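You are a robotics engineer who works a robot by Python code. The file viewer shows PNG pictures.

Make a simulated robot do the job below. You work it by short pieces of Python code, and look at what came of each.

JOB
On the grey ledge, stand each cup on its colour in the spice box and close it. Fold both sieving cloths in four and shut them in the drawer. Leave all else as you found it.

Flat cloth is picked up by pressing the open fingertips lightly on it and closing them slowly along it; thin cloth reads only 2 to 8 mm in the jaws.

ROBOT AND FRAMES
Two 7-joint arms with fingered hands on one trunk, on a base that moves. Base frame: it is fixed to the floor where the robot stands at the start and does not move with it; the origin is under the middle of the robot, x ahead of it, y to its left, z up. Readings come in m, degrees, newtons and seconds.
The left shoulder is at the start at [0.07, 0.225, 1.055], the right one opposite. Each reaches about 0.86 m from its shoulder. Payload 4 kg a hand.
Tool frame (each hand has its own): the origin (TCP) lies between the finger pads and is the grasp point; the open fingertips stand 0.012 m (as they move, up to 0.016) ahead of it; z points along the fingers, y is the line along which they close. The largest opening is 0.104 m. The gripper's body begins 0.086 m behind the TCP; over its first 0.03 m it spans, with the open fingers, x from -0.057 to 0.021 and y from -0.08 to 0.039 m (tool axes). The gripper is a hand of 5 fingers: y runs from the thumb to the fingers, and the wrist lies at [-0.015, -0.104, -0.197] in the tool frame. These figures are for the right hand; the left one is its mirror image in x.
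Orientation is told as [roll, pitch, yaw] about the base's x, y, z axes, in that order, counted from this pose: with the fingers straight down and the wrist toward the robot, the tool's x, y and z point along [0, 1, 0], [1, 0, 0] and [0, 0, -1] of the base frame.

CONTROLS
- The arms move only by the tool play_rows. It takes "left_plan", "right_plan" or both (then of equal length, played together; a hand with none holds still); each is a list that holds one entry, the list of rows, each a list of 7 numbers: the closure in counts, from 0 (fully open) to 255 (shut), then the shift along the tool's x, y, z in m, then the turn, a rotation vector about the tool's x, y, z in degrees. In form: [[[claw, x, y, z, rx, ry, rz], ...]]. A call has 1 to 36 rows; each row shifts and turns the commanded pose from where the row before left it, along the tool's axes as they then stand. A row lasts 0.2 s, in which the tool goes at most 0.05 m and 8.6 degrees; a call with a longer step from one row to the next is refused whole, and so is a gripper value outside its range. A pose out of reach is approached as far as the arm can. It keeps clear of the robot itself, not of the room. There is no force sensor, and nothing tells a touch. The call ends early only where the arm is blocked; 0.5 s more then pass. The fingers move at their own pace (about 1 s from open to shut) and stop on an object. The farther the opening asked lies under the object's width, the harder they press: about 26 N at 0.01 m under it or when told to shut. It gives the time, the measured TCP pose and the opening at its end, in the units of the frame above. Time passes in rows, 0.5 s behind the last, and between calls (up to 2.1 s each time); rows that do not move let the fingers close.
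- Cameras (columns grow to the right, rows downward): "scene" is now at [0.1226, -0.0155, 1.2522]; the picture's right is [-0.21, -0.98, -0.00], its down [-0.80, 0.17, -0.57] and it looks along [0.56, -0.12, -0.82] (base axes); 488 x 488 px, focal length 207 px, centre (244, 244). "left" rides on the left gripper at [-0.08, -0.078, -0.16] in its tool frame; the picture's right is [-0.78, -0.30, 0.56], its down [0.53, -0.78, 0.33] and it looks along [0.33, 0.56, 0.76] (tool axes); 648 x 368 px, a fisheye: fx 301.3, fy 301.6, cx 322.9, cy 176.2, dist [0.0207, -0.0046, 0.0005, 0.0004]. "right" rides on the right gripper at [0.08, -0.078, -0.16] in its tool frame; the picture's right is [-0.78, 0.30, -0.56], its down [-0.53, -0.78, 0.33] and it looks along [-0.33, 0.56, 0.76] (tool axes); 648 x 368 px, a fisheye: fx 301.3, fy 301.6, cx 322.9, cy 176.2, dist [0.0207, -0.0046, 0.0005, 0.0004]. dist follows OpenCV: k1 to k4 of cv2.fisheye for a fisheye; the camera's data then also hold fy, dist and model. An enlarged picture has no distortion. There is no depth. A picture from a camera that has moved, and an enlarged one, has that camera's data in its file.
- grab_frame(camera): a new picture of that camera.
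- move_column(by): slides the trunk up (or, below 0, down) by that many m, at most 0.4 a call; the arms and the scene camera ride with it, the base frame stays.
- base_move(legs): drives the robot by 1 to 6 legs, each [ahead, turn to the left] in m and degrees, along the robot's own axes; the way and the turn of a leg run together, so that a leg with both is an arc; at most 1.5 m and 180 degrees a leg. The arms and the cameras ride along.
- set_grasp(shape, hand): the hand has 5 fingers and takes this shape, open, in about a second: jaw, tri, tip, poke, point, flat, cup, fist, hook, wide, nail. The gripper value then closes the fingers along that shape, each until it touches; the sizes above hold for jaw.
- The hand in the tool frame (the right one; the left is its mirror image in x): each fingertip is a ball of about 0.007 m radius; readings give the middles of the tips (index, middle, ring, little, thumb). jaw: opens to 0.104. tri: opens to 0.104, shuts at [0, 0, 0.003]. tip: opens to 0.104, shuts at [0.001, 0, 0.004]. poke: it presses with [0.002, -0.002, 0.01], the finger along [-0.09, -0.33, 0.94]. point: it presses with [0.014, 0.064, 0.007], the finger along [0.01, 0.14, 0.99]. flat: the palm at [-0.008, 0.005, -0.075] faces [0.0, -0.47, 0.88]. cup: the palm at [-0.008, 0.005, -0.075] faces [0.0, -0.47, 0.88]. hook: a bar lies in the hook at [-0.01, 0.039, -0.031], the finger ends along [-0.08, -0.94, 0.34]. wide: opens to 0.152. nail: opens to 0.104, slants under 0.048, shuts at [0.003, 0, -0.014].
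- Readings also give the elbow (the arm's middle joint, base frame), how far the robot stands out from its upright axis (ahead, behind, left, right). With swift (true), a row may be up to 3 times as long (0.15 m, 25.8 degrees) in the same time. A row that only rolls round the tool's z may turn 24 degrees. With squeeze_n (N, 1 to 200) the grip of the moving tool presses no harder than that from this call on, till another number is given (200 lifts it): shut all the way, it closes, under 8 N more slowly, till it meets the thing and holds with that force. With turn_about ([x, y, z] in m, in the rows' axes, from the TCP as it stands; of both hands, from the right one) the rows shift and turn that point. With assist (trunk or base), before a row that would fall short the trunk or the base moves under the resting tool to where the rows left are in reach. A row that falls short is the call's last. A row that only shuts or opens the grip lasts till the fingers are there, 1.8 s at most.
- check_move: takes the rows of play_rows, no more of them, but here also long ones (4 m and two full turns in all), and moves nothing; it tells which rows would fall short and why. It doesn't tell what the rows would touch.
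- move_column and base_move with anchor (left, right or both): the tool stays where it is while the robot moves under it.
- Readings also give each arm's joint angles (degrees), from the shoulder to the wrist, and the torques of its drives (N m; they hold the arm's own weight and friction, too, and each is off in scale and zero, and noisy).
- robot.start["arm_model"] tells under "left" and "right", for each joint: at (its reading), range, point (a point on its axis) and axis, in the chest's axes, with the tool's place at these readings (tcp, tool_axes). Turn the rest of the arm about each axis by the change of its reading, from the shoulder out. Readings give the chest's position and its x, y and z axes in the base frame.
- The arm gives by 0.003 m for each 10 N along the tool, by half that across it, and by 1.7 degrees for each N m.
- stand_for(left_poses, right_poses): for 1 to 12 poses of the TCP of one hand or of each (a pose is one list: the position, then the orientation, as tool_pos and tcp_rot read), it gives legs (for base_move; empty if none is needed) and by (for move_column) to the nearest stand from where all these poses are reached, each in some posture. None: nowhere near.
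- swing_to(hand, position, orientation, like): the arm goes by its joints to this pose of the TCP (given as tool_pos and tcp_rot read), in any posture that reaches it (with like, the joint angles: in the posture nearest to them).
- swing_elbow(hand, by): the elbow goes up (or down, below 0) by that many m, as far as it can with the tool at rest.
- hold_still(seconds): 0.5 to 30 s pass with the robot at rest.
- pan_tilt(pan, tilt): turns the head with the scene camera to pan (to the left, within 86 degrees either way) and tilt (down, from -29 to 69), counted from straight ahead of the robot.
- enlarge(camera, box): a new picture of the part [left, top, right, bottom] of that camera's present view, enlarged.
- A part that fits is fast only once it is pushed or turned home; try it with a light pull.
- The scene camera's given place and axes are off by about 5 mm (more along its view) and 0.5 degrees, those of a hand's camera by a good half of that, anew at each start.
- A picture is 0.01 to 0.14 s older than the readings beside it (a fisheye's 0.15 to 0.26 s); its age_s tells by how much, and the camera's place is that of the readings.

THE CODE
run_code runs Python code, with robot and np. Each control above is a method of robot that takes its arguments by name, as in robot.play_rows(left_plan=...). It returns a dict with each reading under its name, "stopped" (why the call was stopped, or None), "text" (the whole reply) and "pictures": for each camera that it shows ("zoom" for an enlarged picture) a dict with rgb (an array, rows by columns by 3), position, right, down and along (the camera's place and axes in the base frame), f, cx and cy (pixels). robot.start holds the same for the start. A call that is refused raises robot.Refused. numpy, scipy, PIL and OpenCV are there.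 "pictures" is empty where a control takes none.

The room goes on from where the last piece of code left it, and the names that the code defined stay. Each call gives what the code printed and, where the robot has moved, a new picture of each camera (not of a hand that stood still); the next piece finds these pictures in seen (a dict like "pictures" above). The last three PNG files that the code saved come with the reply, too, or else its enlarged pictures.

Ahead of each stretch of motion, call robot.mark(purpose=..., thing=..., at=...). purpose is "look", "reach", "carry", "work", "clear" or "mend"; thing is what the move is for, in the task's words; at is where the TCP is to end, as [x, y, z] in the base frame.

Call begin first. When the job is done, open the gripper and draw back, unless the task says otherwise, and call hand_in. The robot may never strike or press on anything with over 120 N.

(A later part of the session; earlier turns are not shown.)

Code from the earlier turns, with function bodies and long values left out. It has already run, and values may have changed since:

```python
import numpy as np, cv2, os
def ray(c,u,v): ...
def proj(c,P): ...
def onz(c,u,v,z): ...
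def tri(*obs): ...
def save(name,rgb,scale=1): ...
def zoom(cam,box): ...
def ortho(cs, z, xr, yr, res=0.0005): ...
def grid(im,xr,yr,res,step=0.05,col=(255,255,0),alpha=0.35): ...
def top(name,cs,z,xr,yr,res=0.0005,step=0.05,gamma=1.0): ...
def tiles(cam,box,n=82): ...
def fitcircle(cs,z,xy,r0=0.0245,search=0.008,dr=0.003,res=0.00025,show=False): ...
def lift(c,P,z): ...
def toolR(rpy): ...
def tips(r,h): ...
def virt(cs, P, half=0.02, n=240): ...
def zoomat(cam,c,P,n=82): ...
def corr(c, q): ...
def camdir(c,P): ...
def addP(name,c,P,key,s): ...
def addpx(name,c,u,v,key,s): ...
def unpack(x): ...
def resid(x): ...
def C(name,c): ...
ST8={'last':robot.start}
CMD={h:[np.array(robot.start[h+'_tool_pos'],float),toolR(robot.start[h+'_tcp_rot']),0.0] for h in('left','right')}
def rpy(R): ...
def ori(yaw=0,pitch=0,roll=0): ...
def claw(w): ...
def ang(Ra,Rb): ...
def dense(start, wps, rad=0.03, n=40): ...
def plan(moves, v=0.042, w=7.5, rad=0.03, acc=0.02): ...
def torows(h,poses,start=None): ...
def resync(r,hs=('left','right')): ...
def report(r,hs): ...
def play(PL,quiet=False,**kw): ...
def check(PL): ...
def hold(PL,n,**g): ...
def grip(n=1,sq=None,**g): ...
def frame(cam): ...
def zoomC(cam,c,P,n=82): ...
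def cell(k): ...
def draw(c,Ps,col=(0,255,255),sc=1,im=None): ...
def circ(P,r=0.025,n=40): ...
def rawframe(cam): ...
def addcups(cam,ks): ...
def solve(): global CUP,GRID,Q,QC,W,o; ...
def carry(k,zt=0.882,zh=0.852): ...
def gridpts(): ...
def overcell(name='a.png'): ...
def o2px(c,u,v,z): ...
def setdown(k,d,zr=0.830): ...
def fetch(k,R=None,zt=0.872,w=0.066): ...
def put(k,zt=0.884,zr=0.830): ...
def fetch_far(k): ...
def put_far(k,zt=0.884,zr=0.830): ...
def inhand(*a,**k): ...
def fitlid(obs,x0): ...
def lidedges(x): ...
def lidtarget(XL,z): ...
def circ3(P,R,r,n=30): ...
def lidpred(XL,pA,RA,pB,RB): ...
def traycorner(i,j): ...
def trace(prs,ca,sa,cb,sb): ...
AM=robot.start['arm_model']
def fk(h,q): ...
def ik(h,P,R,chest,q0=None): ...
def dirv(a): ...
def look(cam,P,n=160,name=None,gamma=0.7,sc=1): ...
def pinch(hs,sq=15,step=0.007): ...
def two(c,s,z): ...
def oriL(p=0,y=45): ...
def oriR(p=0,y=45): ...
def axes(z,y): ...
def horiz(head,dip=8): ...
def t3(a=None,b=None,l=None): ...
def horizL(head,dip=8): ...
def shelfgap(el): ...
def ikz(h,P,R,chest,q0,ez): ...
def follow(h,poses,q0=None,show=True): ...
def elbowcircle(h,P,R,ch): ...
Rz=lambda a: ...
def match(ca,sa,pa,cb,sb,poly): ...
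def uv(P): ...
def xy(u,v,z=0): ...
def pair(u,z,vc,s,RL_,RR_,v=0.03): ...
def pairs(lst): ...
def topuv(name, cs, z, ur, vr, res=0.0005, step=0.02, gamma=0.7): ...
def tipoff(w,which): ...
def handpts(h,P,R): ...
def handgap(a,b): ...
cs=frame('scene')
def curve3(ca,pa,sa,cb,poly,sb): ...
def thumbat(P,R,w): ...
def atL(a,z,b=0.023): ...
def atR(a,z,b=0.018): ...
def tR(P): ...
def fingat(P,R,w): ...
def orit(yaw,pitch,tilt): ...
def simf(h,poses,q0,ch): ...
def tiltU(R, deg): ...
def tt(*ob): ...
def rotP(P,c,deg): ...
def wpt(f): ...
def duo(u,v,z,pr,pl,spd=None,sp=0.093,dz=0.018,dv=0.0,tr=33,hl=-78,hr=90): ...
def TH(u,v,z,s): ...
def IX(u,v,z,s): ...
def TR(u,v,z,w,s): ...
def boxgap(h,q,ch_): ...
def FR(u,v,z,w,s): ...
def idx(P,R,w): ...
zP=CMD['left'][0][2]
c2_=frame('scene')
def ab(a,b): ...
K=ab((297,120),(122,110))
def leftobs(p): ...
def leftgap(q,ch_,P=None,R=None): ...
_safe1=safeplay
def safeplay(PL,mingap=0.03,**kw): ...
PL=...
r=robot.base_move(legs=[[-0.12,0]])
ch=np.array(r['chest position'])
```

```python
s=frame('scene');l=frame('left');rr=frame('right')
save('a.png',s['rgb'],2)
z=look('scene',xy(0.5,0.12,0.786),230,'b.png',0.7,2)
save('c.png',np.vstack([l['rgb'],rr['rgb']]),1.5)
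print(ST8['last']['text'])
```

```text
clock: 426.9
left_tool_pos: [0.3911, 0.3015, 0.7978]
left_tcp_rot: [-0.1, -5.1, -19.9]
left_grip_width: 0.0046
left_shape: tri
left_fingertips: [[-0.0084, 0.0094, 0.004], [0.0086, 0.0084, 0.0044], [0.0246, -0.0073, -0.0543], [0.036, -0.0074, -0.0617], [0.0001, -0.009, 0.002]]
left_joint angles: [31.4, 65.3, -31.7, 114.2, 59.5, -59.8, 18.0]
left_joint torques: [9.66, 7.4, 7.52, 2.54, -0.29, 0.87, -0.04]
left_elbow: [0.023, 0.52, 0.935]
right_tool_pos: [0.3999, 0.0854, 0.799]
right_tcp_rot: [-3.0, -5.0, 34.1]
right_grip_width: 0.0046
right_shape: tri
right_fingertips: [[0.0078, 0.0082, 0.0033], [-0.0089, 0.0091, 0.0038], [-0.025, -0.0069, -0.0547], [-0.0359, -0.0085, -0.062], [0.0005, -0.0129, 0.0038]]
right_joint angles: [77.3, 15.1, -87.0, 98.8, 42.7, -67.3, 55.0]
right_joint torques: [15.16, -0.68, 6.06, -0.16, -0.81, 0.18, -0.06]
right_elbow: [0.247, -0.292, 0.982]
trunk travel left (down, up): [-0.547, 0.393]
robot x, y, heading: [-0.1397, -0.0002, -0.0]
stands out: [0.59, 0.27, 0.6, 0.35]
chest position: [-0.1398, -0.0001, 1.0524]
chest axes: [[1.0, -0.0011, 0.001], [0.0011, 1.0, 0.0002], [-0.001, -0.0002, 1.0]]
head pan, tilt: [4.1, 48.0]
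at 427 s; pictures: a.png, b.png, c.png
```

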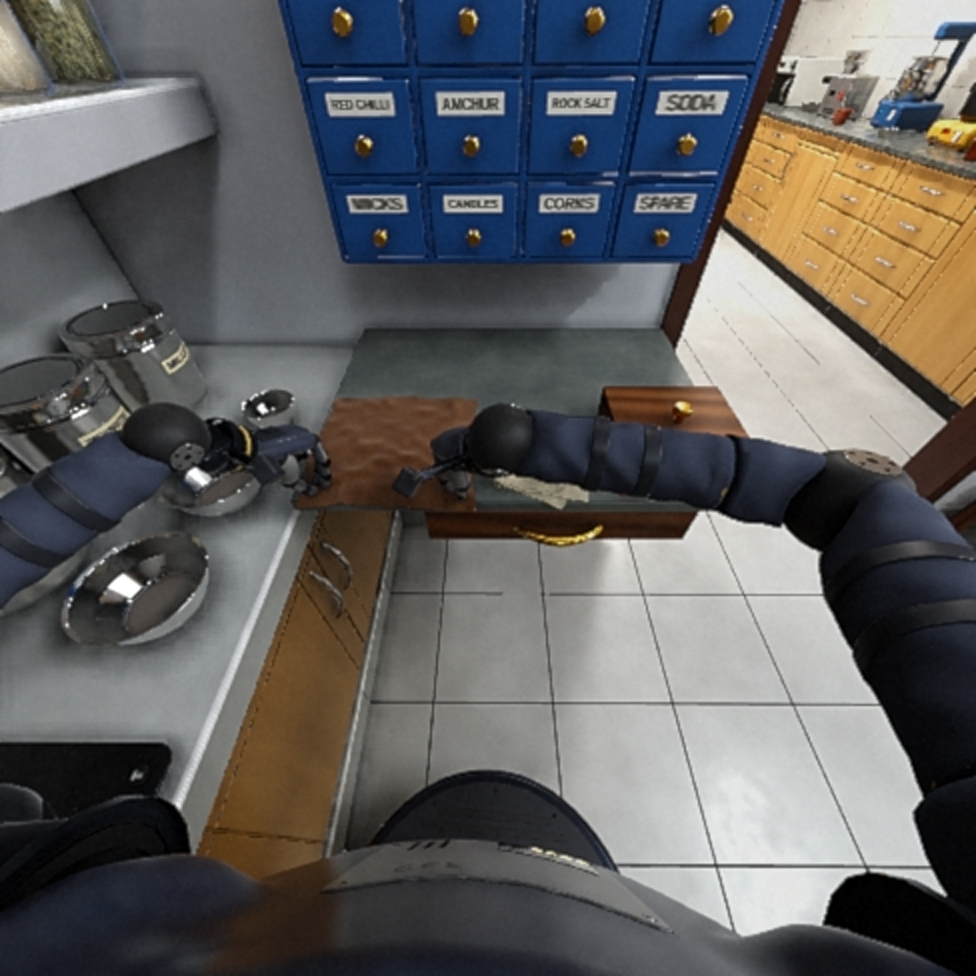

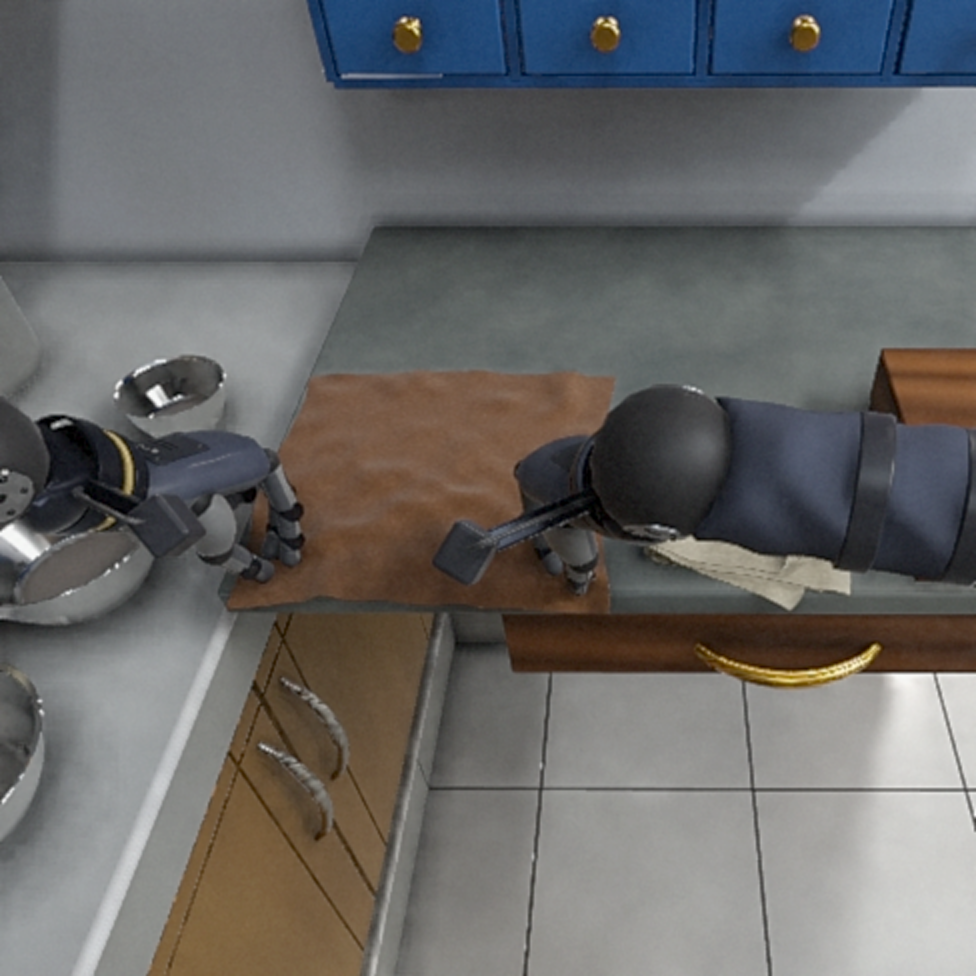

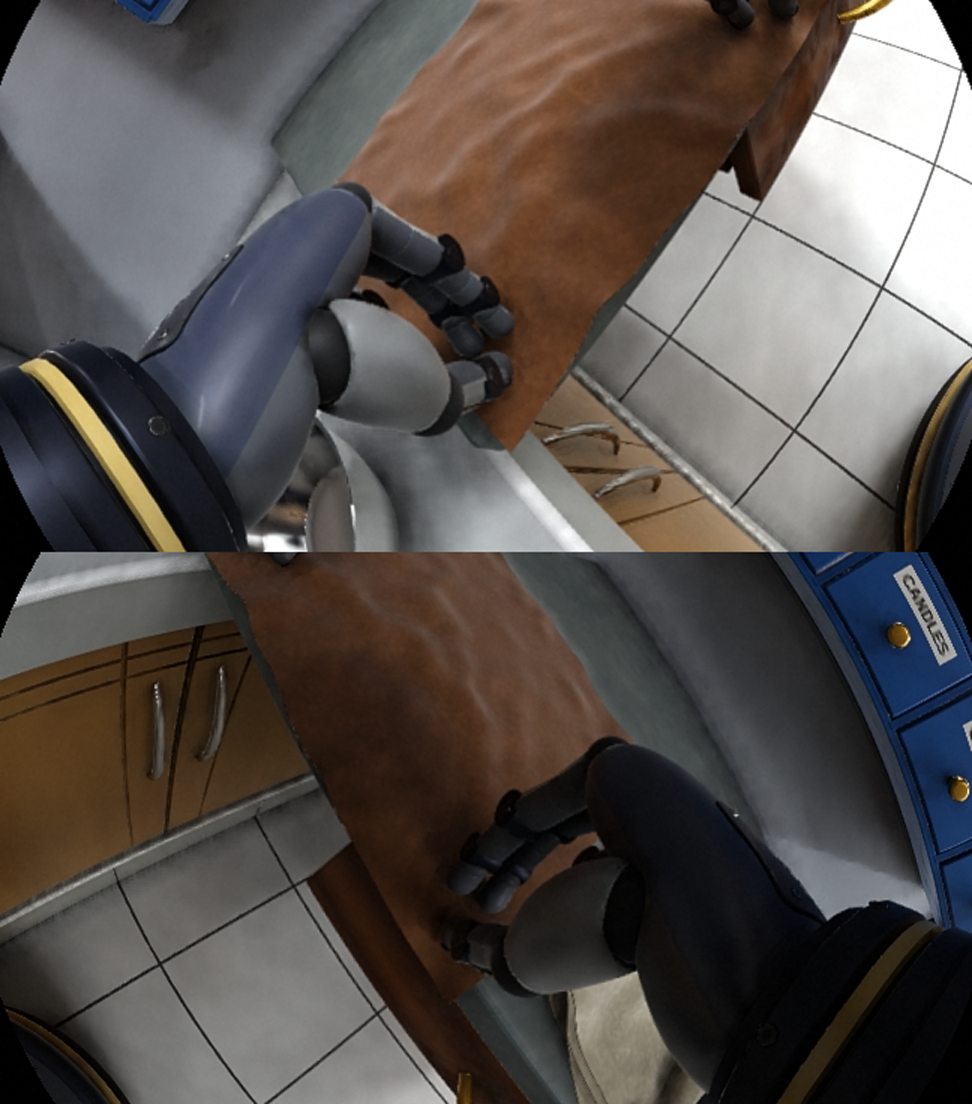

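```python
import linecache,sys
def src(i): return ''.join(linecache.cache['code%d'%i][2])
ids=[i for i in range(90,185) if 'robot.mark(' in src(i)]
print(ids)
import re
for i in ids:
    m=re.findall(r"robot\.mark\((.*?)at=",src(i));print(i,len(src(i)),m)
```

```text
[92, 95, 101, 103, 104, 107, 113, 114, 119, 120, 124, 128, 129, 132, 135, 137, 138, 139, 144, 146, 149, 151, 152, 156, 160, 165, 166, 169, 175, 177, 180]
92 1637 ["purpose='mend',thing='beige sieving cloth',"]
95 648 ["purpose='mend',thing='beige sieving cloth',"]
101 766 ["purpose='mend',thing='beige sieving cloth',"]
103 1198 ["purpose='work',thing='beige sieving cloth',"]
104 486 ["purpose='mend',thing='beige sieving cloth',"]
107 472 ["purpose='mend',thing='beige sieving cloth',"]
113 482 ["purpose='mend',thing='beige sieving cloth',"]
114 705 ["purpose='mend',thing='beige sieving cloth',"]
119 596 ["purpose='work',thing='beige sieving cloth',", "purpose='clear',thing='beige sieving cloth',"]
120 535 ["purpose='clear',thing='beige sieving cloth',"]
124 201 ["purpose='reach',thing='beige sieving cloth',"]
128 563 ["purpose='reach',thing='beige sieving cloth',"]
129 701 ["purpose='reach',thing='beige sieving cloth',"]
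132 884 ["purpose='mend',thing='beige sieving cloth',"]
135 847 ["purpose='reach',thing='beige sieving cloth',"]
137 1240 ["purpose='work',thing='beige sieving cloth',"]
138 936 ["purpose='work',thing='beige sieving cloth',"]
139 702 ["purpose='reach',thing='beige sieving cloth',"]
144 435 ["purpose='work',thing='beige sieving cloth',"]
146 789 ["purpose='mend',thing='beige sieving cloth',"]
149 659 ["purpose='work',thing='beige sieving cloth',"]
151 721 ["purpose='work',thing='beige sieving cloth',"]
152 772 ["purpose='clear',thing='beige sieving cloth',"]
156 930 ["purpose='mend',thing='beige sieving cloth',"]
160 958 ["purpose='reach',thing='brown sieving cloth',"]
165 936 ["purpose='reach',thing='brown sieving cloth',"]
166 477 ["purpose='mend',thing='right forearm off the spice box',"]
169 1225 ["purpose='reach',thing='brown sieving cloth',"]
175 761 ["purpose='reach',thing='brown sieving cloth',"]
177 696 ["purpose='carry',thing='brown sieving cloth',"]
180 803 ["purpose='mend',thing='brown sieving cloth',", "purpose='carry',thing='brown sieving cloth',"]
at 427 s; pictures: none, as the robot has not moved
```

```python
print('NL');NL=tt((z,(229,606),2),(l,(511,449),1.5))
print('NR');NR=tt((z,(609,612),2),(rr,(453,448),1.5))
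for p in [(310,377),(614,378),(450,372)]: print(np.round(uv(onz(z,p[0]/2,p[1]/2,0.787)),4))
for p in [(270,603),(320,597),(400,603),(480,608),(560,611)]: print(np.round(uv(onz(z,p[0]/2,p[1]/2,0.783)),4))
print(AM['left']['range'],AM['right']['range'])
```

```text
NL
[0.3759 0.2944] 0.7878 [0.0011, 0.0011]
NR
[0.3815 0.0262] 0.7787 [0.0008, 0.0008]
[0.6472 0.3069]
[0.6476 0.0298]
[0.6558 0.1804]
[0.3835 0.2681]
[0.3893 0.2339]
[0.3842 0.1755]
[0.38   0.1179]
[0.3777 0.061 ]
[[-66.0, 170.0], [-23.0, 147.0], [-147.0, 147.0], [2.0, 144.0], [-164.0, 164.0], [-115.0, 115.0], [-172.0, 172.0]] [[-66.0, 170.0], [-23.0, 147.0], [-147.0, 147.0], [2.0, 144.0], [-164.0, 164.0], [-115.0, 115.0], [-172.0, 172.0]]
at 427 s; pictures: none, as the robot has not moved
```

```python
Pl=CMD['left'][0].copy();Pr=CMD['right'][0].copy()
gl=xy(0.3955,0.272,0.7967);gr=xy(0.3875,0.058,0.7968)
robot.mark(purpose='carry',thing='brown sieving cloth',at=list(map(float,gl)))
PL=plan({'left':[(gl,ori(-20,-5),None,0.008)],'right':[(gr,tiltU(ori(34,-5),3),None,0.008)]})
print(len(PL['left']))
r=safeplay(PL)
for h in ('left','right'): print(h,[(np.round(uv(t),3).tolist(),round(float(t[2]),4)) for t in tips(r,h)[[0,1,4]]])
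za=look('scene',xy(0.48,0.16,0.786),130,'za.png',0.6,2)
zl=look('left',xy(0.38,0.25,0.785),200,'zl.png',0.6,1.3)
zb=look('right',xy(0.38,0.07,0.785),200,'zb.png',0.6,1.3)
```

```text
3
left arm gap to counter things 0.022
right arm gap to box/ledge 0.150
elbow gap predicted 0.137, worst posture 0.050, end elbow [0.01 0.53 0.94] [ 29.  68. -31. 117.  59. -59.  20.]
  left pos [0.3763 0.2997 0.7967] rot [-0.1, -5.1, -19.8] err mm [1.3 0.1 0. ] w 0.0026 t 428.1
  right pos [0.3835 0.0861 0.7969] rot [-3.0, -5.0, 34.1] err mm [1.1 0.5 0.1] w 0.0043 t 428.1
  left elbow [0.011, 0.527, 0.944] gap 0.136
left [([0.402, 0.26], 0.7936), ([0.408, 0.276], 0.793), ([0.386, 0.276], 0.7927)]
right [([0.392, 0.069], 0.7939), ([0.401, 0.055], 0.7944), ([0.38, 0.054], 0.7926)]
at 429 s; pictures: scene, right, left, za.png, zl.png, zb.png
```

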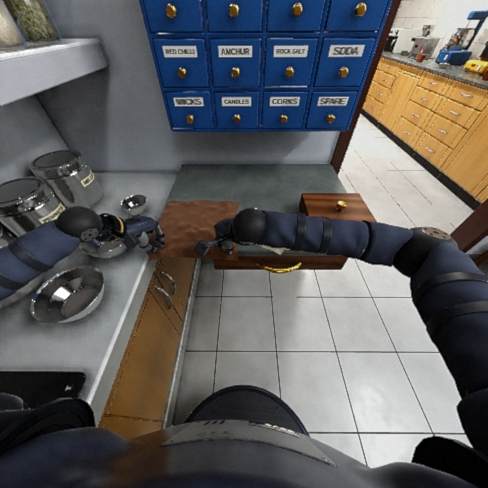

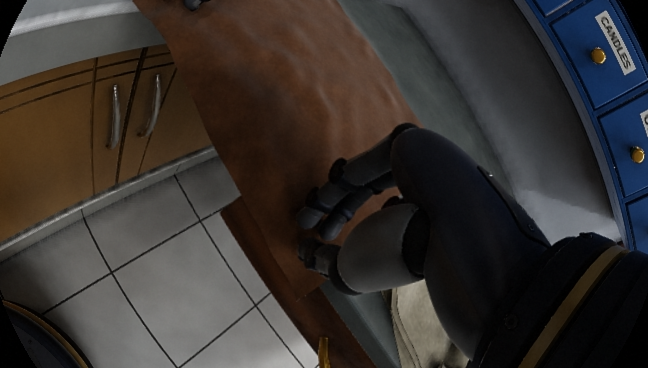

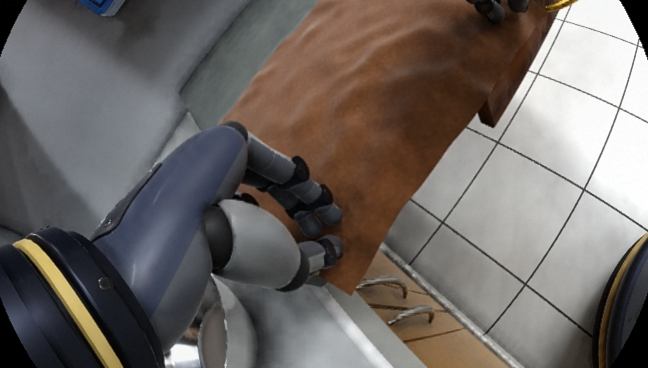

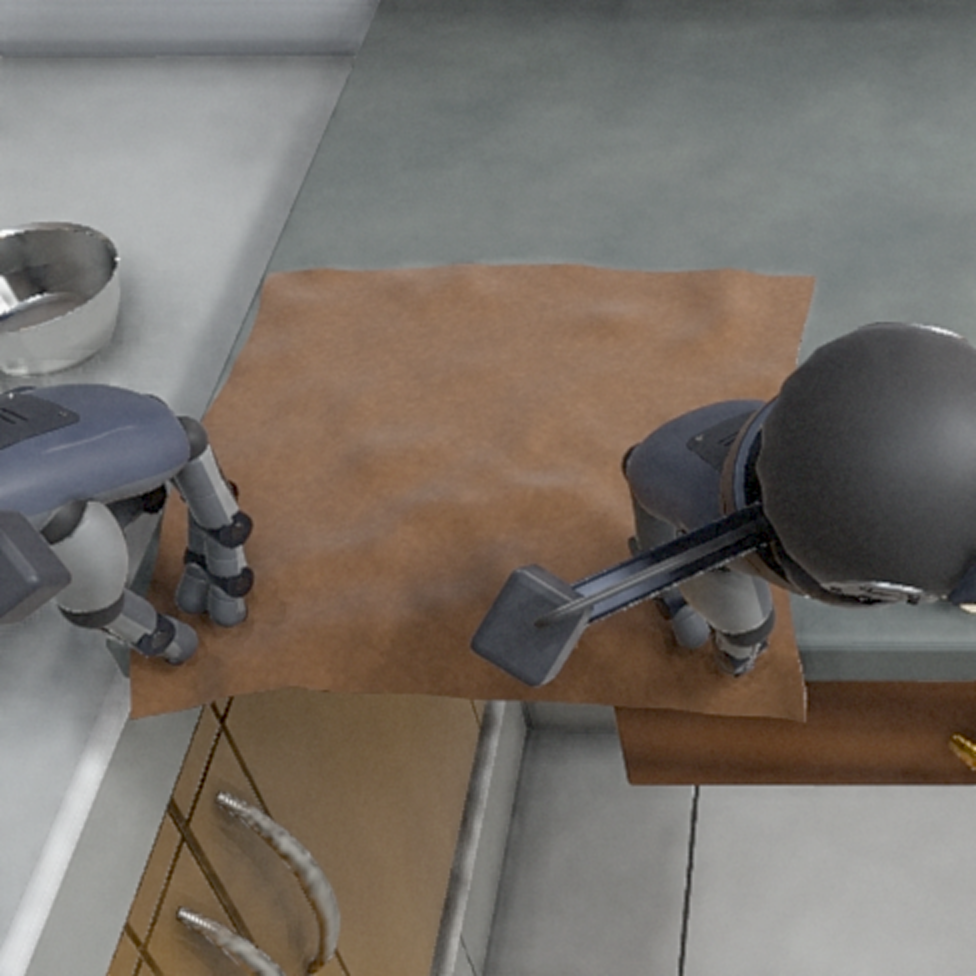

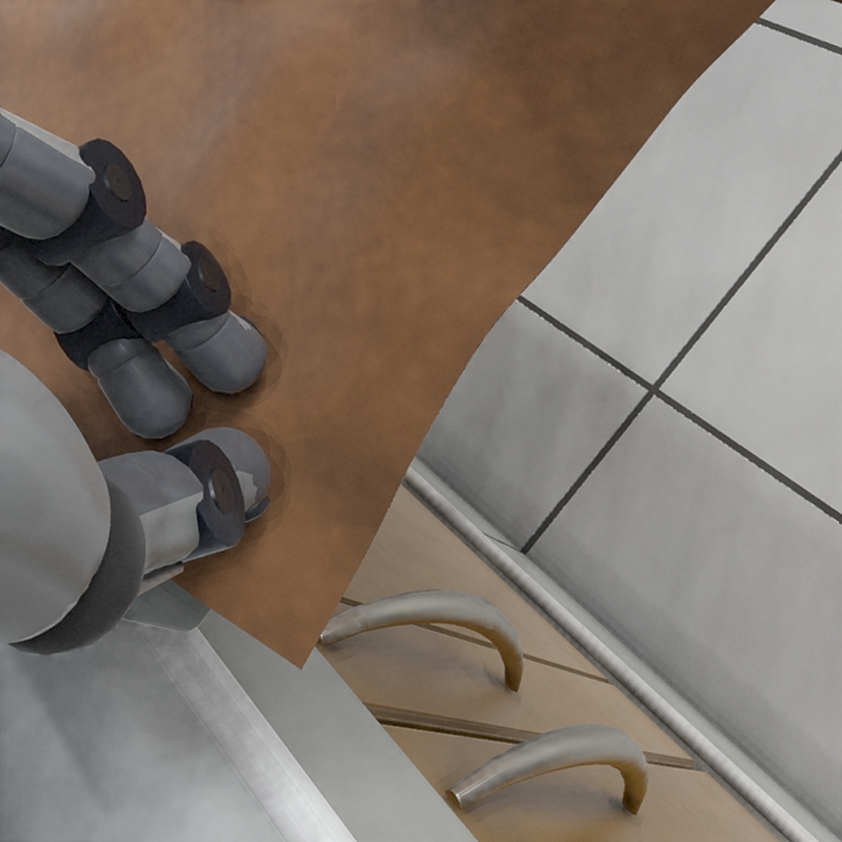

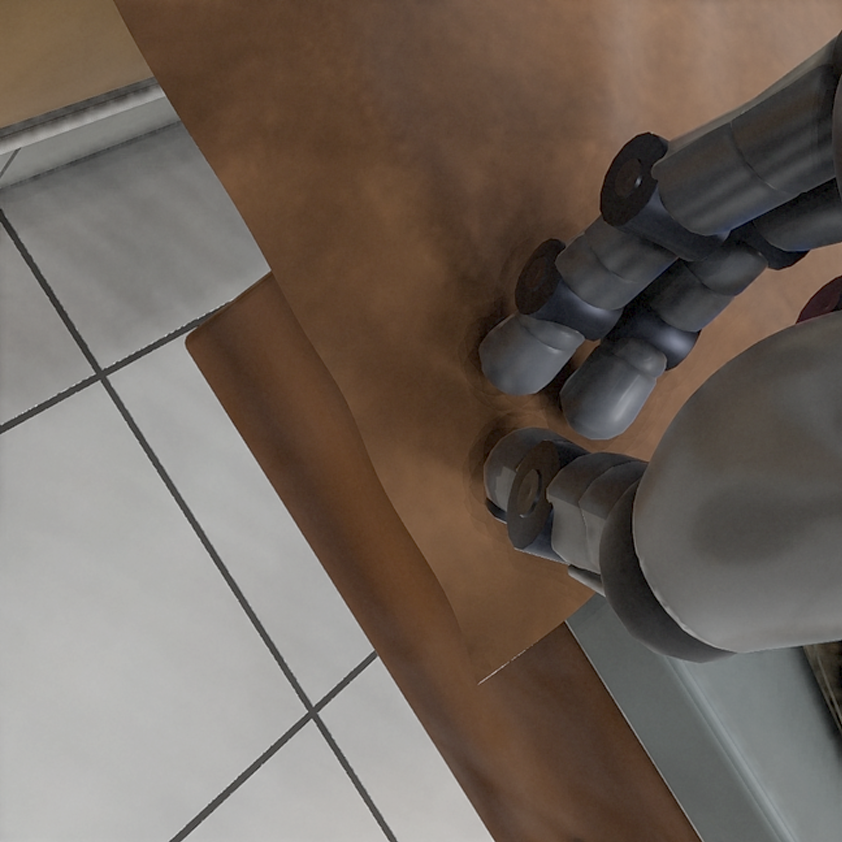

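```python
print('NL');NL=tt((za,(131,719),2),(zl,(302,669),1.3))
print('NR');NR=tt((za,(807,722),2),(zb,(479,683),1.3))
print('hem left');curve3(za,[(170,711),(215,699),(260,691)],2,zl,[(302,669),(355,570),(405,475),(445,410),(480,345),(520,295),(600,200)],1.3)
print('hem right');curve3(za,[(760,718),(700,715),(640,708)],2,zb,[(479,683),(442,585),(385,490),(335,385),(270,272),(200,150)],1.3)
for p in [(268,272),(815,276),(530,263)]: print(np.round(uv(onz(za,p[0]/2,p[1]/2,0.787)),4))
print(r['right_joint angles'],r['right_elbow'],r['left_joint angles'])
```

```text
NL
[0.3637 0.2933] 0.771 [0.0002, 0.0002]
NR
[0.3702 0.0238] 0.7629 [0.0002, 0.0002]
hem left
(170, 711) [0.3652 0.2771] 0.7744 0.0
(215, 699) [0.3649 0.2565] 0.7827 0.0
(260, 691) [0.3653 0.2375] 0.7874 0.0
hem right
(760, 718) [0.3797 0.0436] 0.7533 0.0
(700, 715) [0.3804 0.0684] 0.7542 0.0
(640, 708) [0.3776 0.0922] 0.7623 0.0
[0.6378 0.3054]
[0.6364 0.0263]
[0.6464 0.1728]
[76.6, 15.5, -87.2, 102.3, 41.0, -69.3, 57.4] [0.246, -0.294, 0.979] [28.7, 67.9, -30.9, 117.5, 59.1, -58.5, 20.4]
at 429 s; pictures: none, as the robot has not moved
```

```python
vL,vR=0.276,0.043
RLs=ori(-6,-45);RRs=ori(26,-52)
def TW(u,v,z,R,w,sp=None): return (thumbat(xy(u,v,z),R,w),R,claw(w),sp)
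wl=[TW(0.380,0.276,0.811,ori(-17,-12),0.012),TW(0.340,0.279,0.803,ori(-10,-34),0.05),TW(0.338,0.281,0.768,RLs,0.066)]
wr=[TW(0.374,0.052,0.811,tiltU(ori(33,-13),2),0.012),TW(0.338,0.034,0.80,ori(29,-38),0.055),TW(0.341,0.028,0.756,RRs,0.074)]
PL=plan({'left':wl,'right':wr},rad=0.02)
print(len(PL['left']))
def sim(PL,q0=None,step=2):
    ch_=np.array(ST8['last']['chest position']);out={}
    for h in PL:
        o=follow(h,PL[h],q0=None if q0 is None else q0[h],show=False);out[h]=o[-1][0]
        for k in list(range(0,len(o),step))+[len(o)-1]:
            q,el=o[k];p,S,_=fk(h,q);e=np.linalg.norm(p+ch_-PL[h][k][0])
            print(h[0],k,np.round(uv(PL[h][k][0]),3),round(PL[h][k][0][2],3),np.round(q),np.round(el,2),'gap %.3f'%(leftgap(q,ch_) if h=='left' else boxgap(h,q,ch_)),'shelf %.3f'%shelfgap(el) if h=='left' else '','err %.0f'%(e*1000))
    return out
qq=sim(PL)
```

```text
8
l 0 [0.394 0.272] 0.804 [ 27.  70. -29. 120.  57. -56.  24.] [0.   0.53 0.95] gap 0.019 shelf 0.130 err 0
l 2 [0.382 0.272] 0.819 [  9.  78. -20. 129.  38. -41.  44.] [-0.04  0.55  0.98] gap 0.024 shelf 0.100 err 0
l 4 [0.368 0.273] 0.82 [-20.  71.   1. 134.   8. -35.  61.] [-0.09  0.54  0.94] gap 0.057 shelf 0.135 err 0
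l 6 [0.364 0.276] 0.803 [-26.  52.   3. 133. -10. -28.  59.] [-0.14  0.49  0.86] gap 0.049 shelf 0.220 err 0
l 7 [0.364 0.276] 0.798 [-26.  48.   4. 132. -13. -26.  58.] [-0.15  0.47  0.85] gap 0.042 shelf 0.235 err 0
r 0 [0.386 0.058] 0.805 [ 76.  17. -87. 105.  37. -69.  60.] [ 0.24 -0.3   0.98] gap 0.155  err 0
r 2 [0.376 0.053] 0.819 [ 71.  22. -87. 116.  17. -69.  70.] [ 0.23 -0.33  0.95] gap 0.166  err 0
r 4 [0.365 0.046] 0.82 [ 62.  26. -89. 121.  -9. -68.  79.] [ 0.2  -0.35  0.91] gap 0.177  err 0
r 6 [0.364 0.039] 0.798 [ 52.  27. -93. 118. -36. -66.  90.] [ 0.17 -0.36  0.87] gap 0.191  err 0
r 7 [0.364 0.037] 0.792 [ 51.  27. -94. 117. -41. -66.  93.] [ 0.17 -0.36  0.86] gap 0.190  err 0
at 429 s; pictures: none, as the robot has not moved
```

```python
def planfrom(start,moves,**kw):
    old={h:list(CMD[h]) for h in start}
    for h in start: CMD[h]=list(start[h])
    try: return plan(moves,**kw)
    finally:
        for h in old: CMD[h]=old[h]
VC=0.160;SP=0.226
def two(u,z,p,spd=None,vc=None,sp=None,hl=-10,hr=24,du=0.0):
    vc=VC if vc is None else vc;sp=SP if sp is None else sp
    return (xy(u+du,vc+sp/2,z),ori(hl,p),255,spd),(xy(u-du,vc-sp/2,z),ori(hr,p),255,spd)
def both(W): return {'left':[w[0] for w in W],'right':[w[1] for w in W]}
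st={'left':(xy(0.384,0.276,0.788),RLs,255),'right':(xy(0.384,0.043,0.788),RRs,255)}
W=[two(0.385,0.86,-35),two(0.37,0.98,-22),two(0.358,1.06,-18),two(0.353,0.99,-18),two(0.43,0.93,-18),two(0.555,0.895,-22),two(0.62,0.897,-25),two(0.55,0.90,-32),two(0.475,0.872,-40),two(0.42,0.813,-45)]
P2=planfrom(st,both(W),rad=0.03,v=0.03)
_=sim(P2,qq,3)
```

```text
l 0 [0.384 0.275] 0.806 [-20.  54.  -0. 130.  -7. -29.  58.] [-0.11  0.49  0.86] gap 0.051 shelf 0.217 err 0
l 3 [0.381 0.273] 0.895 [-14.  83.   7. 136.  26. -41.  61.] [-0.06  0.55  1.01] gap 0.040 shelf 0.071 err 0
l 6 [0.369 0.273] 0.983 [ -5.  98.  18. 134.  63. -49.  51.] [-0.05  0.55  1.1 ] gap 0.105 shelf -0.022 err 0
l 9 [0.355 0.273] 1.02 [ -1. 103.  22. 131.  77. -53.  46.] [-0.05  0.55  1.13] gap 0.133 shelf -0.051 err 0
l 12 [0.403 0.273] 0.951 [-20. 109.  22. 127.  61. -39.  57.] [-0.01  0.54  1.15] gap 0.149 shelf -0.065 err 0
l 15 [0.484 0.273] 0.915 [-42. 119.  31. 112.  50. -27.  68.] [0.06 0.51 1.17] gap 0.165 shelf -0.060 err 0
l 18 [0.571 0.273] 0.896 [-57. 129.  38.  93.  46. -17.  73.] [0.12 0.47 1.16] gap 0.148 shelf -0.021 err 0
l 21 [0.553 0.273] 0.897 [-66. 118.  51. 101.  17. -23.  89.] [0.09 0.51 1.11] gap 0.119 shelf -0.029 err 0
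l 24 [0.471 0.273] 0.865 [-66. 107.  41. 119. -22. -35. 117.] [0.04 0.54 1.08] gap 0.079 shelf -0.002 err 0
l 27 [0.42  0.273] 0.813 [-66. 109.  24. 123. -46. -51. 136.] [0.04 0.54 1.08] gap 0.041 shelf -0.002 err 0
l 27 [0.42  0.273] 0.813 [-66. 109.  24. 123. -46. -51. 136.] [0.04 0.54 1.08] gap 0.041 shelf -0.002 err 0
r 0 [0.384 0.044] 0.806 [ 55.  25. -92. 116. -30. -66.  89.] [ 0.18 -0.35  0.88] gap 0.176  err 0
r 3 [0.381 0.047] 0.895 [ 71.  21. -81. 121.  11. -80.  73.] [ 0.23 -0.32  0.95] gap 0.164  err 0
r 6 [0.369 0.047] 0.983 [ 83.  16. -69. 118.  36. -90.  66.] [ 0.25 -0.3   1.02] gap 0.186  err 0
r 9 [0.355 0.047] 1.02 [ 88.  14. -64. 116.  45. -95.  65.] [ 0.26 -0.29  1.05] gap 0.203  err 0
r 12 [0.403 0.047] 0.951 [ 81.  16. -70. 110.  37. -84.  62.] [ 0.25 -0.3   1.01] gap 0.178  err 0
r 15 [0.484 0.047] 0.915 [ 78.  14. -73.  95.  34. -70.  56.] [ 0.25 -0.29  0.99] gap 0.165  err 0
r 18 [0.571 0.047] 0.896 [ 78.   9. -73.  74.  33. -55.  48.] [ 0.25 -0.26  0.99] gap 0.136  err 0
r 21 [0.553 0.047] 0.897 [ 72.  13. -72.  85.  18. -53.  57.] [ 0.24 -0.28  0.96] gap 0.123  err 0
r 24 [0.471 0.047] 0.865 [ 59.  19. -74. 105.  -5. -60.  68.] [ 0.21 -0.31  0.89] gap 0.135  err 0
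r 27 [0.42  0.047] 0.813 [ 48.  21. -77. 111. -24. -60.  75.] [ 0.17 -0.33  0.85] gap 0.150  err 0
r 27 [0.42  0.047] 0.813 [ 48.  21. -77. 111. -24. -60.  75.] [ 0.17 -0.33  0.85] gap 0.150  err 0
at 429 s; pictures: none, as the robot has not moved
```

```python
ch=np.array(ST8['last']['chest position'])
def summ(h,poses,q0,ch_=None):
    ch_=ch if ch_ is None else ch_
    o=simf(h,poses,q0,ch_);Q=np.array([q for q,e in o]);E=np.array([e for q,e in o]);lo,hi=np.array(AM[h]['range']).T
    err=max(np.linalg.norm(fk(h,q)[0]+ch_-p[0]) for q,p in zip(Q,poses))
    d=dict(lim=round(float(np.minimum(Q-lo,hi-Q).min())),j6=(round(Q[:,5].min()),round(Q[:,5].max())),ez=(round(E[:,2].min(),2),round(E[:,2].max(),2)),err=round(err*1000),qend=np.round(Q[-1]).astype(int).tolist())
    if h=='left': d['shelf']=round(min(shelfgap(e) for e in E),3);d['gap']=round(min(leftgap(q,ch_) for q in Q),3)
    else: d['gap']=round(min(boxgap(h,q,ch_) for q in Q),3)
    return d,Q,E
import time
t0=time.time()
for hl in (-25,-10,5,20):
  for ph in (-20,-35,-50):
    W=[two(0.385,0.86,-42,hl=hl*0.6-2),two(0.37,0.98,ph,hl=hl),two(0.358,1.06,ph,hl=hl),two(0.353,0.99,ph,hl=hl),two(0.43,0.93,ph*0.5-12,hl=hl),two(0.555,0.895,-25,hl=hl),two(0.62,0.897,-25,hl=hl),two(0.55,0.90,-32,hl=hl),two(0.475,0.872,-40,hl=hl*0.7-2),two(0.42,0.813,-45,hl=hl*0.5-3)]
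    P2=planfrom({'left':st['left']},{'left':both(W)['left']},rad=0.03,v=0.04)
    print(hl,ph,summ('left',P2['left'],qq['left'])[0])
print(time.time()-t0)
```

```text
-25 -20 {'lim': 0, 'j6': (-53, 43), 'ez': (np.float64(0.86), np.float64(1.13)), 'err': 0, 'qend': [-66, 105, 25, 121, 125, 43, -39], 'shelf': np.float64(-0.052), 'gap': np.float64(0.035)}
-25 -35 {'lim': 0, 'j6': (-40, 43), 'ez': (np.float64(0.86), np.float64(1.13)), 'err': 0, 'qend': [-66, 105, 25, 121, 125, 43, -39], 'shelf': np.float64(-0.04), 'gap': np.float64(0.035)}
-25 -50 {'lim': 0, 'j6': (-25, 43), 'ez': (np.float64(0.86), np.float64(1.13)), 'err': 0, 'qend': [-66, 105, 25, 121, 125, 43, -39], 'shelf': np.float64(-0.046), 'gap': np.float64(0.035)}
-10 -20 {'lim': 0, 'j6': (-55, -16), 'ez': (np.float64(0.85), np.float64(1.15)), 'err': 0, 'qend': [-66, 111, 23, 124, -43, -55, 135], 'shelf': np.float64(-0.065), 'gap': np.float64(0.043)}
-10 -35 {'lim': 0, 'j6': (-55, -15), 'ez': (np.float64(0.85), np.float64(1.16)), 'err': 0, 'qend': [-66, 111, 23, 124, -43, -55, 135], 'shelf': np.float64(-0.064), 'gap': np.float64(0.042)}
-10 -50 {'lim': 0, 'j6': (-55, -13), 'ez': (np.float64(0.85), np.float64(1.17)), 'err': 4, 'qend': [-66, 111, 23, 124, -43, -55, 135], 'shelf': np.float64(-0.064), 'gap': np.float64(0.044)}
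5 -20 {'lim': 2, 'j6': (-104, -31), 'ez': (np.float64(0.83), np.float64(0.96)), 'err': 0, 'qend': [-8, 49, -8, 127, -13, -37, 59], 'shelf': np.float64(0.116), 'gap': np.float64(0.026)}
5 -35 {'lim': 0, 'j6': (-99, -31), 'ez': (np.float64(0.76), np.float64(0.92)), 'err': 5, 'qend': [-9, 28, 4, 127, 7, -36, 22], 'shelf': np.float64(0.164), 'gap': np.float64(-0.031)}
5 -50 {'lim': 0, 'j6': (-91, -31), 'ez': (np.float64(0.73), np.float64(0.87)), 'err': 26, 'qend': [1, -10, 26, 127, 32, -52, -36], 'shelf': np.float64(0.213), 'gap': np.float64(-0.017)}
20 -20 {'lim': 0, 'j6': (-115, -32), 'ez': (np.float64(0.81), np.float64(1.01)), 'err': 0, 'qend': [27, 70, -57, 128, -29, -61, 97], 'shelf': np.float64(0.07), 'gap': np.float64(0.019)}
20 -35 {'lim': 0, 'j6': (-115, -32), 'ez': (np.float64(0.72), np.float64(0.83)), 'err': 7, 'qend': [-4, -3, 16, 128, 13, -43, -13], 'shelf': np.float64(0.248), 'gap': np.float64(-0.008)}
20 -50 {'lim': 0, 'j6': (-86, -32), 'ez': (np.float64(0.72), np.float64(0.83)), 'err': 28, 'qend': [-3, -4, 16, 128, 13, -43, -13], 'shelf': np.float64(0.248), 'gap': np.float64(-0.043)}
6.789405345916748
at 429 s; pictures: none, as the robot has not moved
```

```python
pts=fk('left',np.zeros(7)+[0,0,0,2,0,0,0])[2];print('arm',np.linalg.norm(pts[3]-pts[1]),np.linalg.norm(pts[5]-pts[3]),pts[1])
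def foldW(hl,ph,hr=24):
    return [two(0.385,0.86,-40,hl=hl*0.6-2,hr=hr),two(0.37,0.98,ph,hl=hl,hr=hr),two(0.352,1.052,ph,hl=hl,hr=hr),two(0.353,0.99,ph,hl=hl,hr=hr),two(0.43,0.93,ph*0.5-12,hl=hl,hr=hr),two(0.555,0.895,-28,hl=hl,hr=hr),two(0.615,0.897,-32,hl=hl,hr=hr),two(0.55,0.90,-35,hl=hl,hr=hr),two(0.475,0.872,-40,hl=hl*0.7-2,hr=hr),two(0.42,0.813,-45,hl=hl*0.5-3,hr=hr)]
for dx in (0,-0.05,-0.09):
  c_=ch+[dx,0,0];q0={h:summ(h,PL[h],ST8['last'][h+'_joint angles'],c_)[1][-1] for h in PL}
  print('dx',dx,summ('left',PL['left'],ST8['last']['left_joint angles'],c_)[0])
  for hl in (-4,1,6):
    for ph in (-12,-22):
      P2=planfrom(st,both(foldW(hl,ph)),rad=0.03,v=0.04)
      d,Q,E=summ('left',P2['left'],q0['left'],c_);print('  ',hl,ph,{k:(np.round(v,3).tolist()) for k,v in d.items()},'j4max',Q[:,3].max().round(),'j1min',Q[:,0].min().round())
  d,Q,E=summ('right',P2['right'],q0['right'],c_);print('  right',{k:(np.round(v,3).tolist()) for k,v in d.items()},Q[:,3].min().round())
```

```text
arm 0.33062073223547994 0.31066604615173765 [0.0699 0.2251 0.0001]
dx 0 {'lim': 10, 'j6': (-56, -26), 'ez': (np.float64(0.85), np.float64(0.99)), 'err': 0, 'qend': [-26, 48, 4, 132, -13, -26, 58], 'shelf': np.float64(0.09), 'gap': np.float64(0.018)}
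   -4 -12 {'lim': 5, 'j6': [-99, -30], 'ez': [0.82, 0.99], 'err': 0, 'qend': [-10, 46, -3, 125, -1, -30, 46], 'shelf': 0.093, 'gap': 0.016} j4max 139.0 j1min -20.0
   -4 -22 {'lim': 4, 'j6': [-87, -30], 'ez': [0.83, 0.99], 'err': 0, 'qend': [-10, 47, -4, 125, -3, -30, 49], 'shelf': 0.089, 'gap': 0.014} j4max 140.0 j1min -20.0
   1 -12 {'lim': 4, 'j6': [-105, -31], 'ez': [0.84, 0.98], 'err': 0, 'qend': [-9, 50, -8, 126, -12, -34, 59], 'shelf': 0.1, 'gap': 0.021} j4max 140.0 j1min -19.0
   1 -22 {'lim': 3, 'j6': [-96, -31], 'ez': [0.84, 0.98], 'err': 0, 'qend': [-9, 49, -7, 126, -11, -34, 58], 'shelf': 0.104, 'gap': 0.017} j4max 141.0 j1min -19.0
   6 -12 {'lim': 3, 'j6': [-111, -32], 'ez': [0.84, 0.98], 'err': 0, 'qend': [-5, 56, -15, 127, -20, -40, 72], 'shelf': 0.103, 'gap': 0.032} j4max 141.0 j1min -19.0
   6 -22 {'lim': 2, 'j6': [-105, -32], 'ez': [0.84, 0.96], 'err': 0, 'qend': [-7, 51, -11, 127, -16, -39, 64], 'shelf': 0.118, 'gap': 0.021} j4max 142.0 j1min -19.0
  right {'lim': 20, 'j6': [-95, -45], 'ez': [0.85, 1.05], 'err': 0, 'qend': [49, 22, -79, 111, -24, -60, 77], 'gap': 0.116} 72.0
dx -0.05 {'lim': 18, 'j6': (-60, -27), 'ez': (np.float64(0.81), np.float64(0.93)), 'err': 0, 'qend': [-13, 43, -1, 124, 1, -27, 41], 'shelf': np.float64(0.152), 'gap': np.float64(0.019)}
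   -4 -12 {'lim': 13, 'j6': [-102, -30], 'ez': [0.81, 0.97], 'err': 0, 'qend': [1, 42, -8, 117, 5, -30, 38], 'shelf': 0.117, 'gap': 0.015} j4max 129.0 j1min -7.0
   -4 -22 {'lim': 14, 'j6': [-92, -30], 'ez': [0.81, 0.96], 'err': 0, 'qend': [1, 42, -8, 117, 5, -30, 38], 'shelf': 0.124, 'gap': 0.014} j4max 130.0 j1min -7.0
   1 -12 {'lim': 8, 'j6': [-107, -31], 'ez': [0.81, 0.96], 'err': 0, 'qend': [2, 42, -9, 118, -1, -33, 43], 'shelf': 0.126, 'gap': 0.012} j4max 130.0 j1min -7.0
   1 -22 {'lim': 12, 'j6': [-99, -31], 'ez': [0.8, 0.94], 'err': 0, 'qend': [1, 40, -8, 118, 1, -33, 40], 'shelf': 0.139, 'gap': 0.007} j4max 132.0 j1min -7.0
   6 -12 {'lim': 3, 'j6': [-112, -32], 'ez': [0.81, 0.95], 'err': 0, 'qend': [3, 44, -13, 118, -8, -37, 52], 'shelf': 0.133, 'gap': 0.016} j4max 131.0 j1min -7.0
   6 -22 {'lim': 9, 'j6': [-106, -32], 'ez': [0.8, 0.93], 'err': 0, 'qend': [2, 40, -9, 118, -4, -36, 44], 'shelf': 0.154, 'gap': 0.005} j4max 132.0 j1min -7.0
  right {'lim': 26, 'j6': [-88, -36], 'ez': [0.84, 1.05], 'err': 0, 'qend': [48, 19, -72, 101, -21, -52, 72], 'gap': 0.137} 55.0
dx -0.09 {'lim': 25, 'j6': (-62, -27), 'ez': (np.float64(0.8), np.float64(0.91)), 'err': 0, 'qend': [-4, 40, -5, 118, 6, -27, 34], 'shelf': np.float64(0.172), 'gap': np.float64(0.007)}
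   -4 -12 {'lim': 14, 'j6': [-101, -30], 'ez': [0.8, 0.96], 'err': 0, 'qend': [9, 39, -11, 109, 9, -30, 33], 'shelf': 0.129, 'gap': 0.009} j4max 122.0 j1min 2.0
   -4 -22 {'lim': 21, 'j6': [-92, -30], 'ez': [0.8, 0.94], 'err': 0, 'qend': [9, 39, -11, 109, 9, -30, 32], 'shelf': 0.139, 'gap': 0.008} j4max 123.0 j1min 2.0
   1 -12 {'lim': 9, 'j6': [-106, -31], 'ez': [0.8, 0.95], 'err': 0, 'qend': [10, 38, -11, 110, 4, -32, 36], 'shelf': 0.141, 'gap': 0.003} j4max 123.0 j1min 2.0
   1 -22 {'lim': 17, 'j6': [-98, -31], 'ez': [0.8, 0.93], 'err': 0, 'qend': [9, 38, -11, 110, 4, -32, 36], 'shelf': 0.155, 'gap': 0.003} j4max 124.0 j1min 2.0
   6 -12 {'lim': 5, 'j6': [-110, -32], 'ez': [0.8, 0.95], 'err': 0, 'qend': [10, 38, -13, 111, -2, -35, 42], 'shelf': 0.151, 'gap': 0.004} j4max 123.0 j1min 2.0
   6 -22 {'lim': 11, 'j6': [-104, -32], 'ez': [0.79, 0.92], 'err': 0, 'qend': [10, 36, -11, 111, -1, -35, 38], 'shelf': 0.172, 'gap': -0.003} j4max 125.0 j1min 2.0
  right {'lim': 18, 'j6': [-83, -26], 'ez': [0.83, 1.05], 'err': 0, 'qend': [45, 15, -64, 93, -19, -44, 65], 'gap': 0.149} 34.0
at 429 s; pictures: none, as the robot has not moved
```

```python
RLs=ori(-4,-45)
wl=[TW(0.380,0.276,0.811,ori(-16,-12),0.012),TW(0.340,0.279,0.803,ori(-8,-34),0.05),TW(0.338,0.280,0.768,RLs,0.066)]
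PL=plan({'left':wl,'right':wr},rad=0.02,v=0.03,w=6.5)
robot.mark(purpose='reach',thing='brown sieving cloth',at=list(map(float,xy(0.384,0.276,0.788))))
r=safeplay(PL)
for h in ('left','right'): print(h,r[h+'_joint angles'],r[h+'_elbow'],[(np.round(uv(t),3).tolist(),round(float(t[2]),4)) for t in tips(r,h)[[0,1,4]]])
za=look('scene',xy(0.42,0.16,0.786),130,'za.png',0.6,2)
zl=look('left',xy(0.38,0.26,0.78),200,'zl.png',0.6,1.3)
zb=look('right',xy(0.38,0.06,0.775),200,'zb.png',0.6,1.3)
```

```text
left arm gap to counter things 0.018
right arm gap to box/ledge 0.156
elbow gap predicted 0.099, worst posture 0.047, end elbow [-0.15  0.46  0.84] [-25.  46.   3. 132. -14. -28.  56.]
  left pos [0.3443 0.3016 0.798 ] rot [0.2, -44.8, -3.9] err mm [ 0.9 -0.  -0.3] w 0.0657 t 431.4
  right pos [0.3609 0.0636 0.7919] rot [0.0, -51.7, 26.4] err mm [ 0.4  0.4 -0.5] w 0.0733 t 431.4
  left elbow [-0.128, 0.499, 0.877] gap 0.203
left [-25.1, 56.2, -2.6, 132.5, -27.2, -32.7, 76.5] [-0.128, 0.499, 0.877] [([0.395, 0.263], 0.8228), ([0.397, 0.28], 0.8235), ([0.339, 0.28], 0.7664)]
right [51.4, 26.8, -94.3, 116.5, -40.6, -65.8, 92.9] [0.167, -0.357, 0.862] [([0.39, 0.058], 0.8243), ([0.396, 0.041], 0.8236), ([0.342, 0.028], 0.7559)]
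at 431 s; pictures: scene, right, left, za.png, zl.png, zb.png
```

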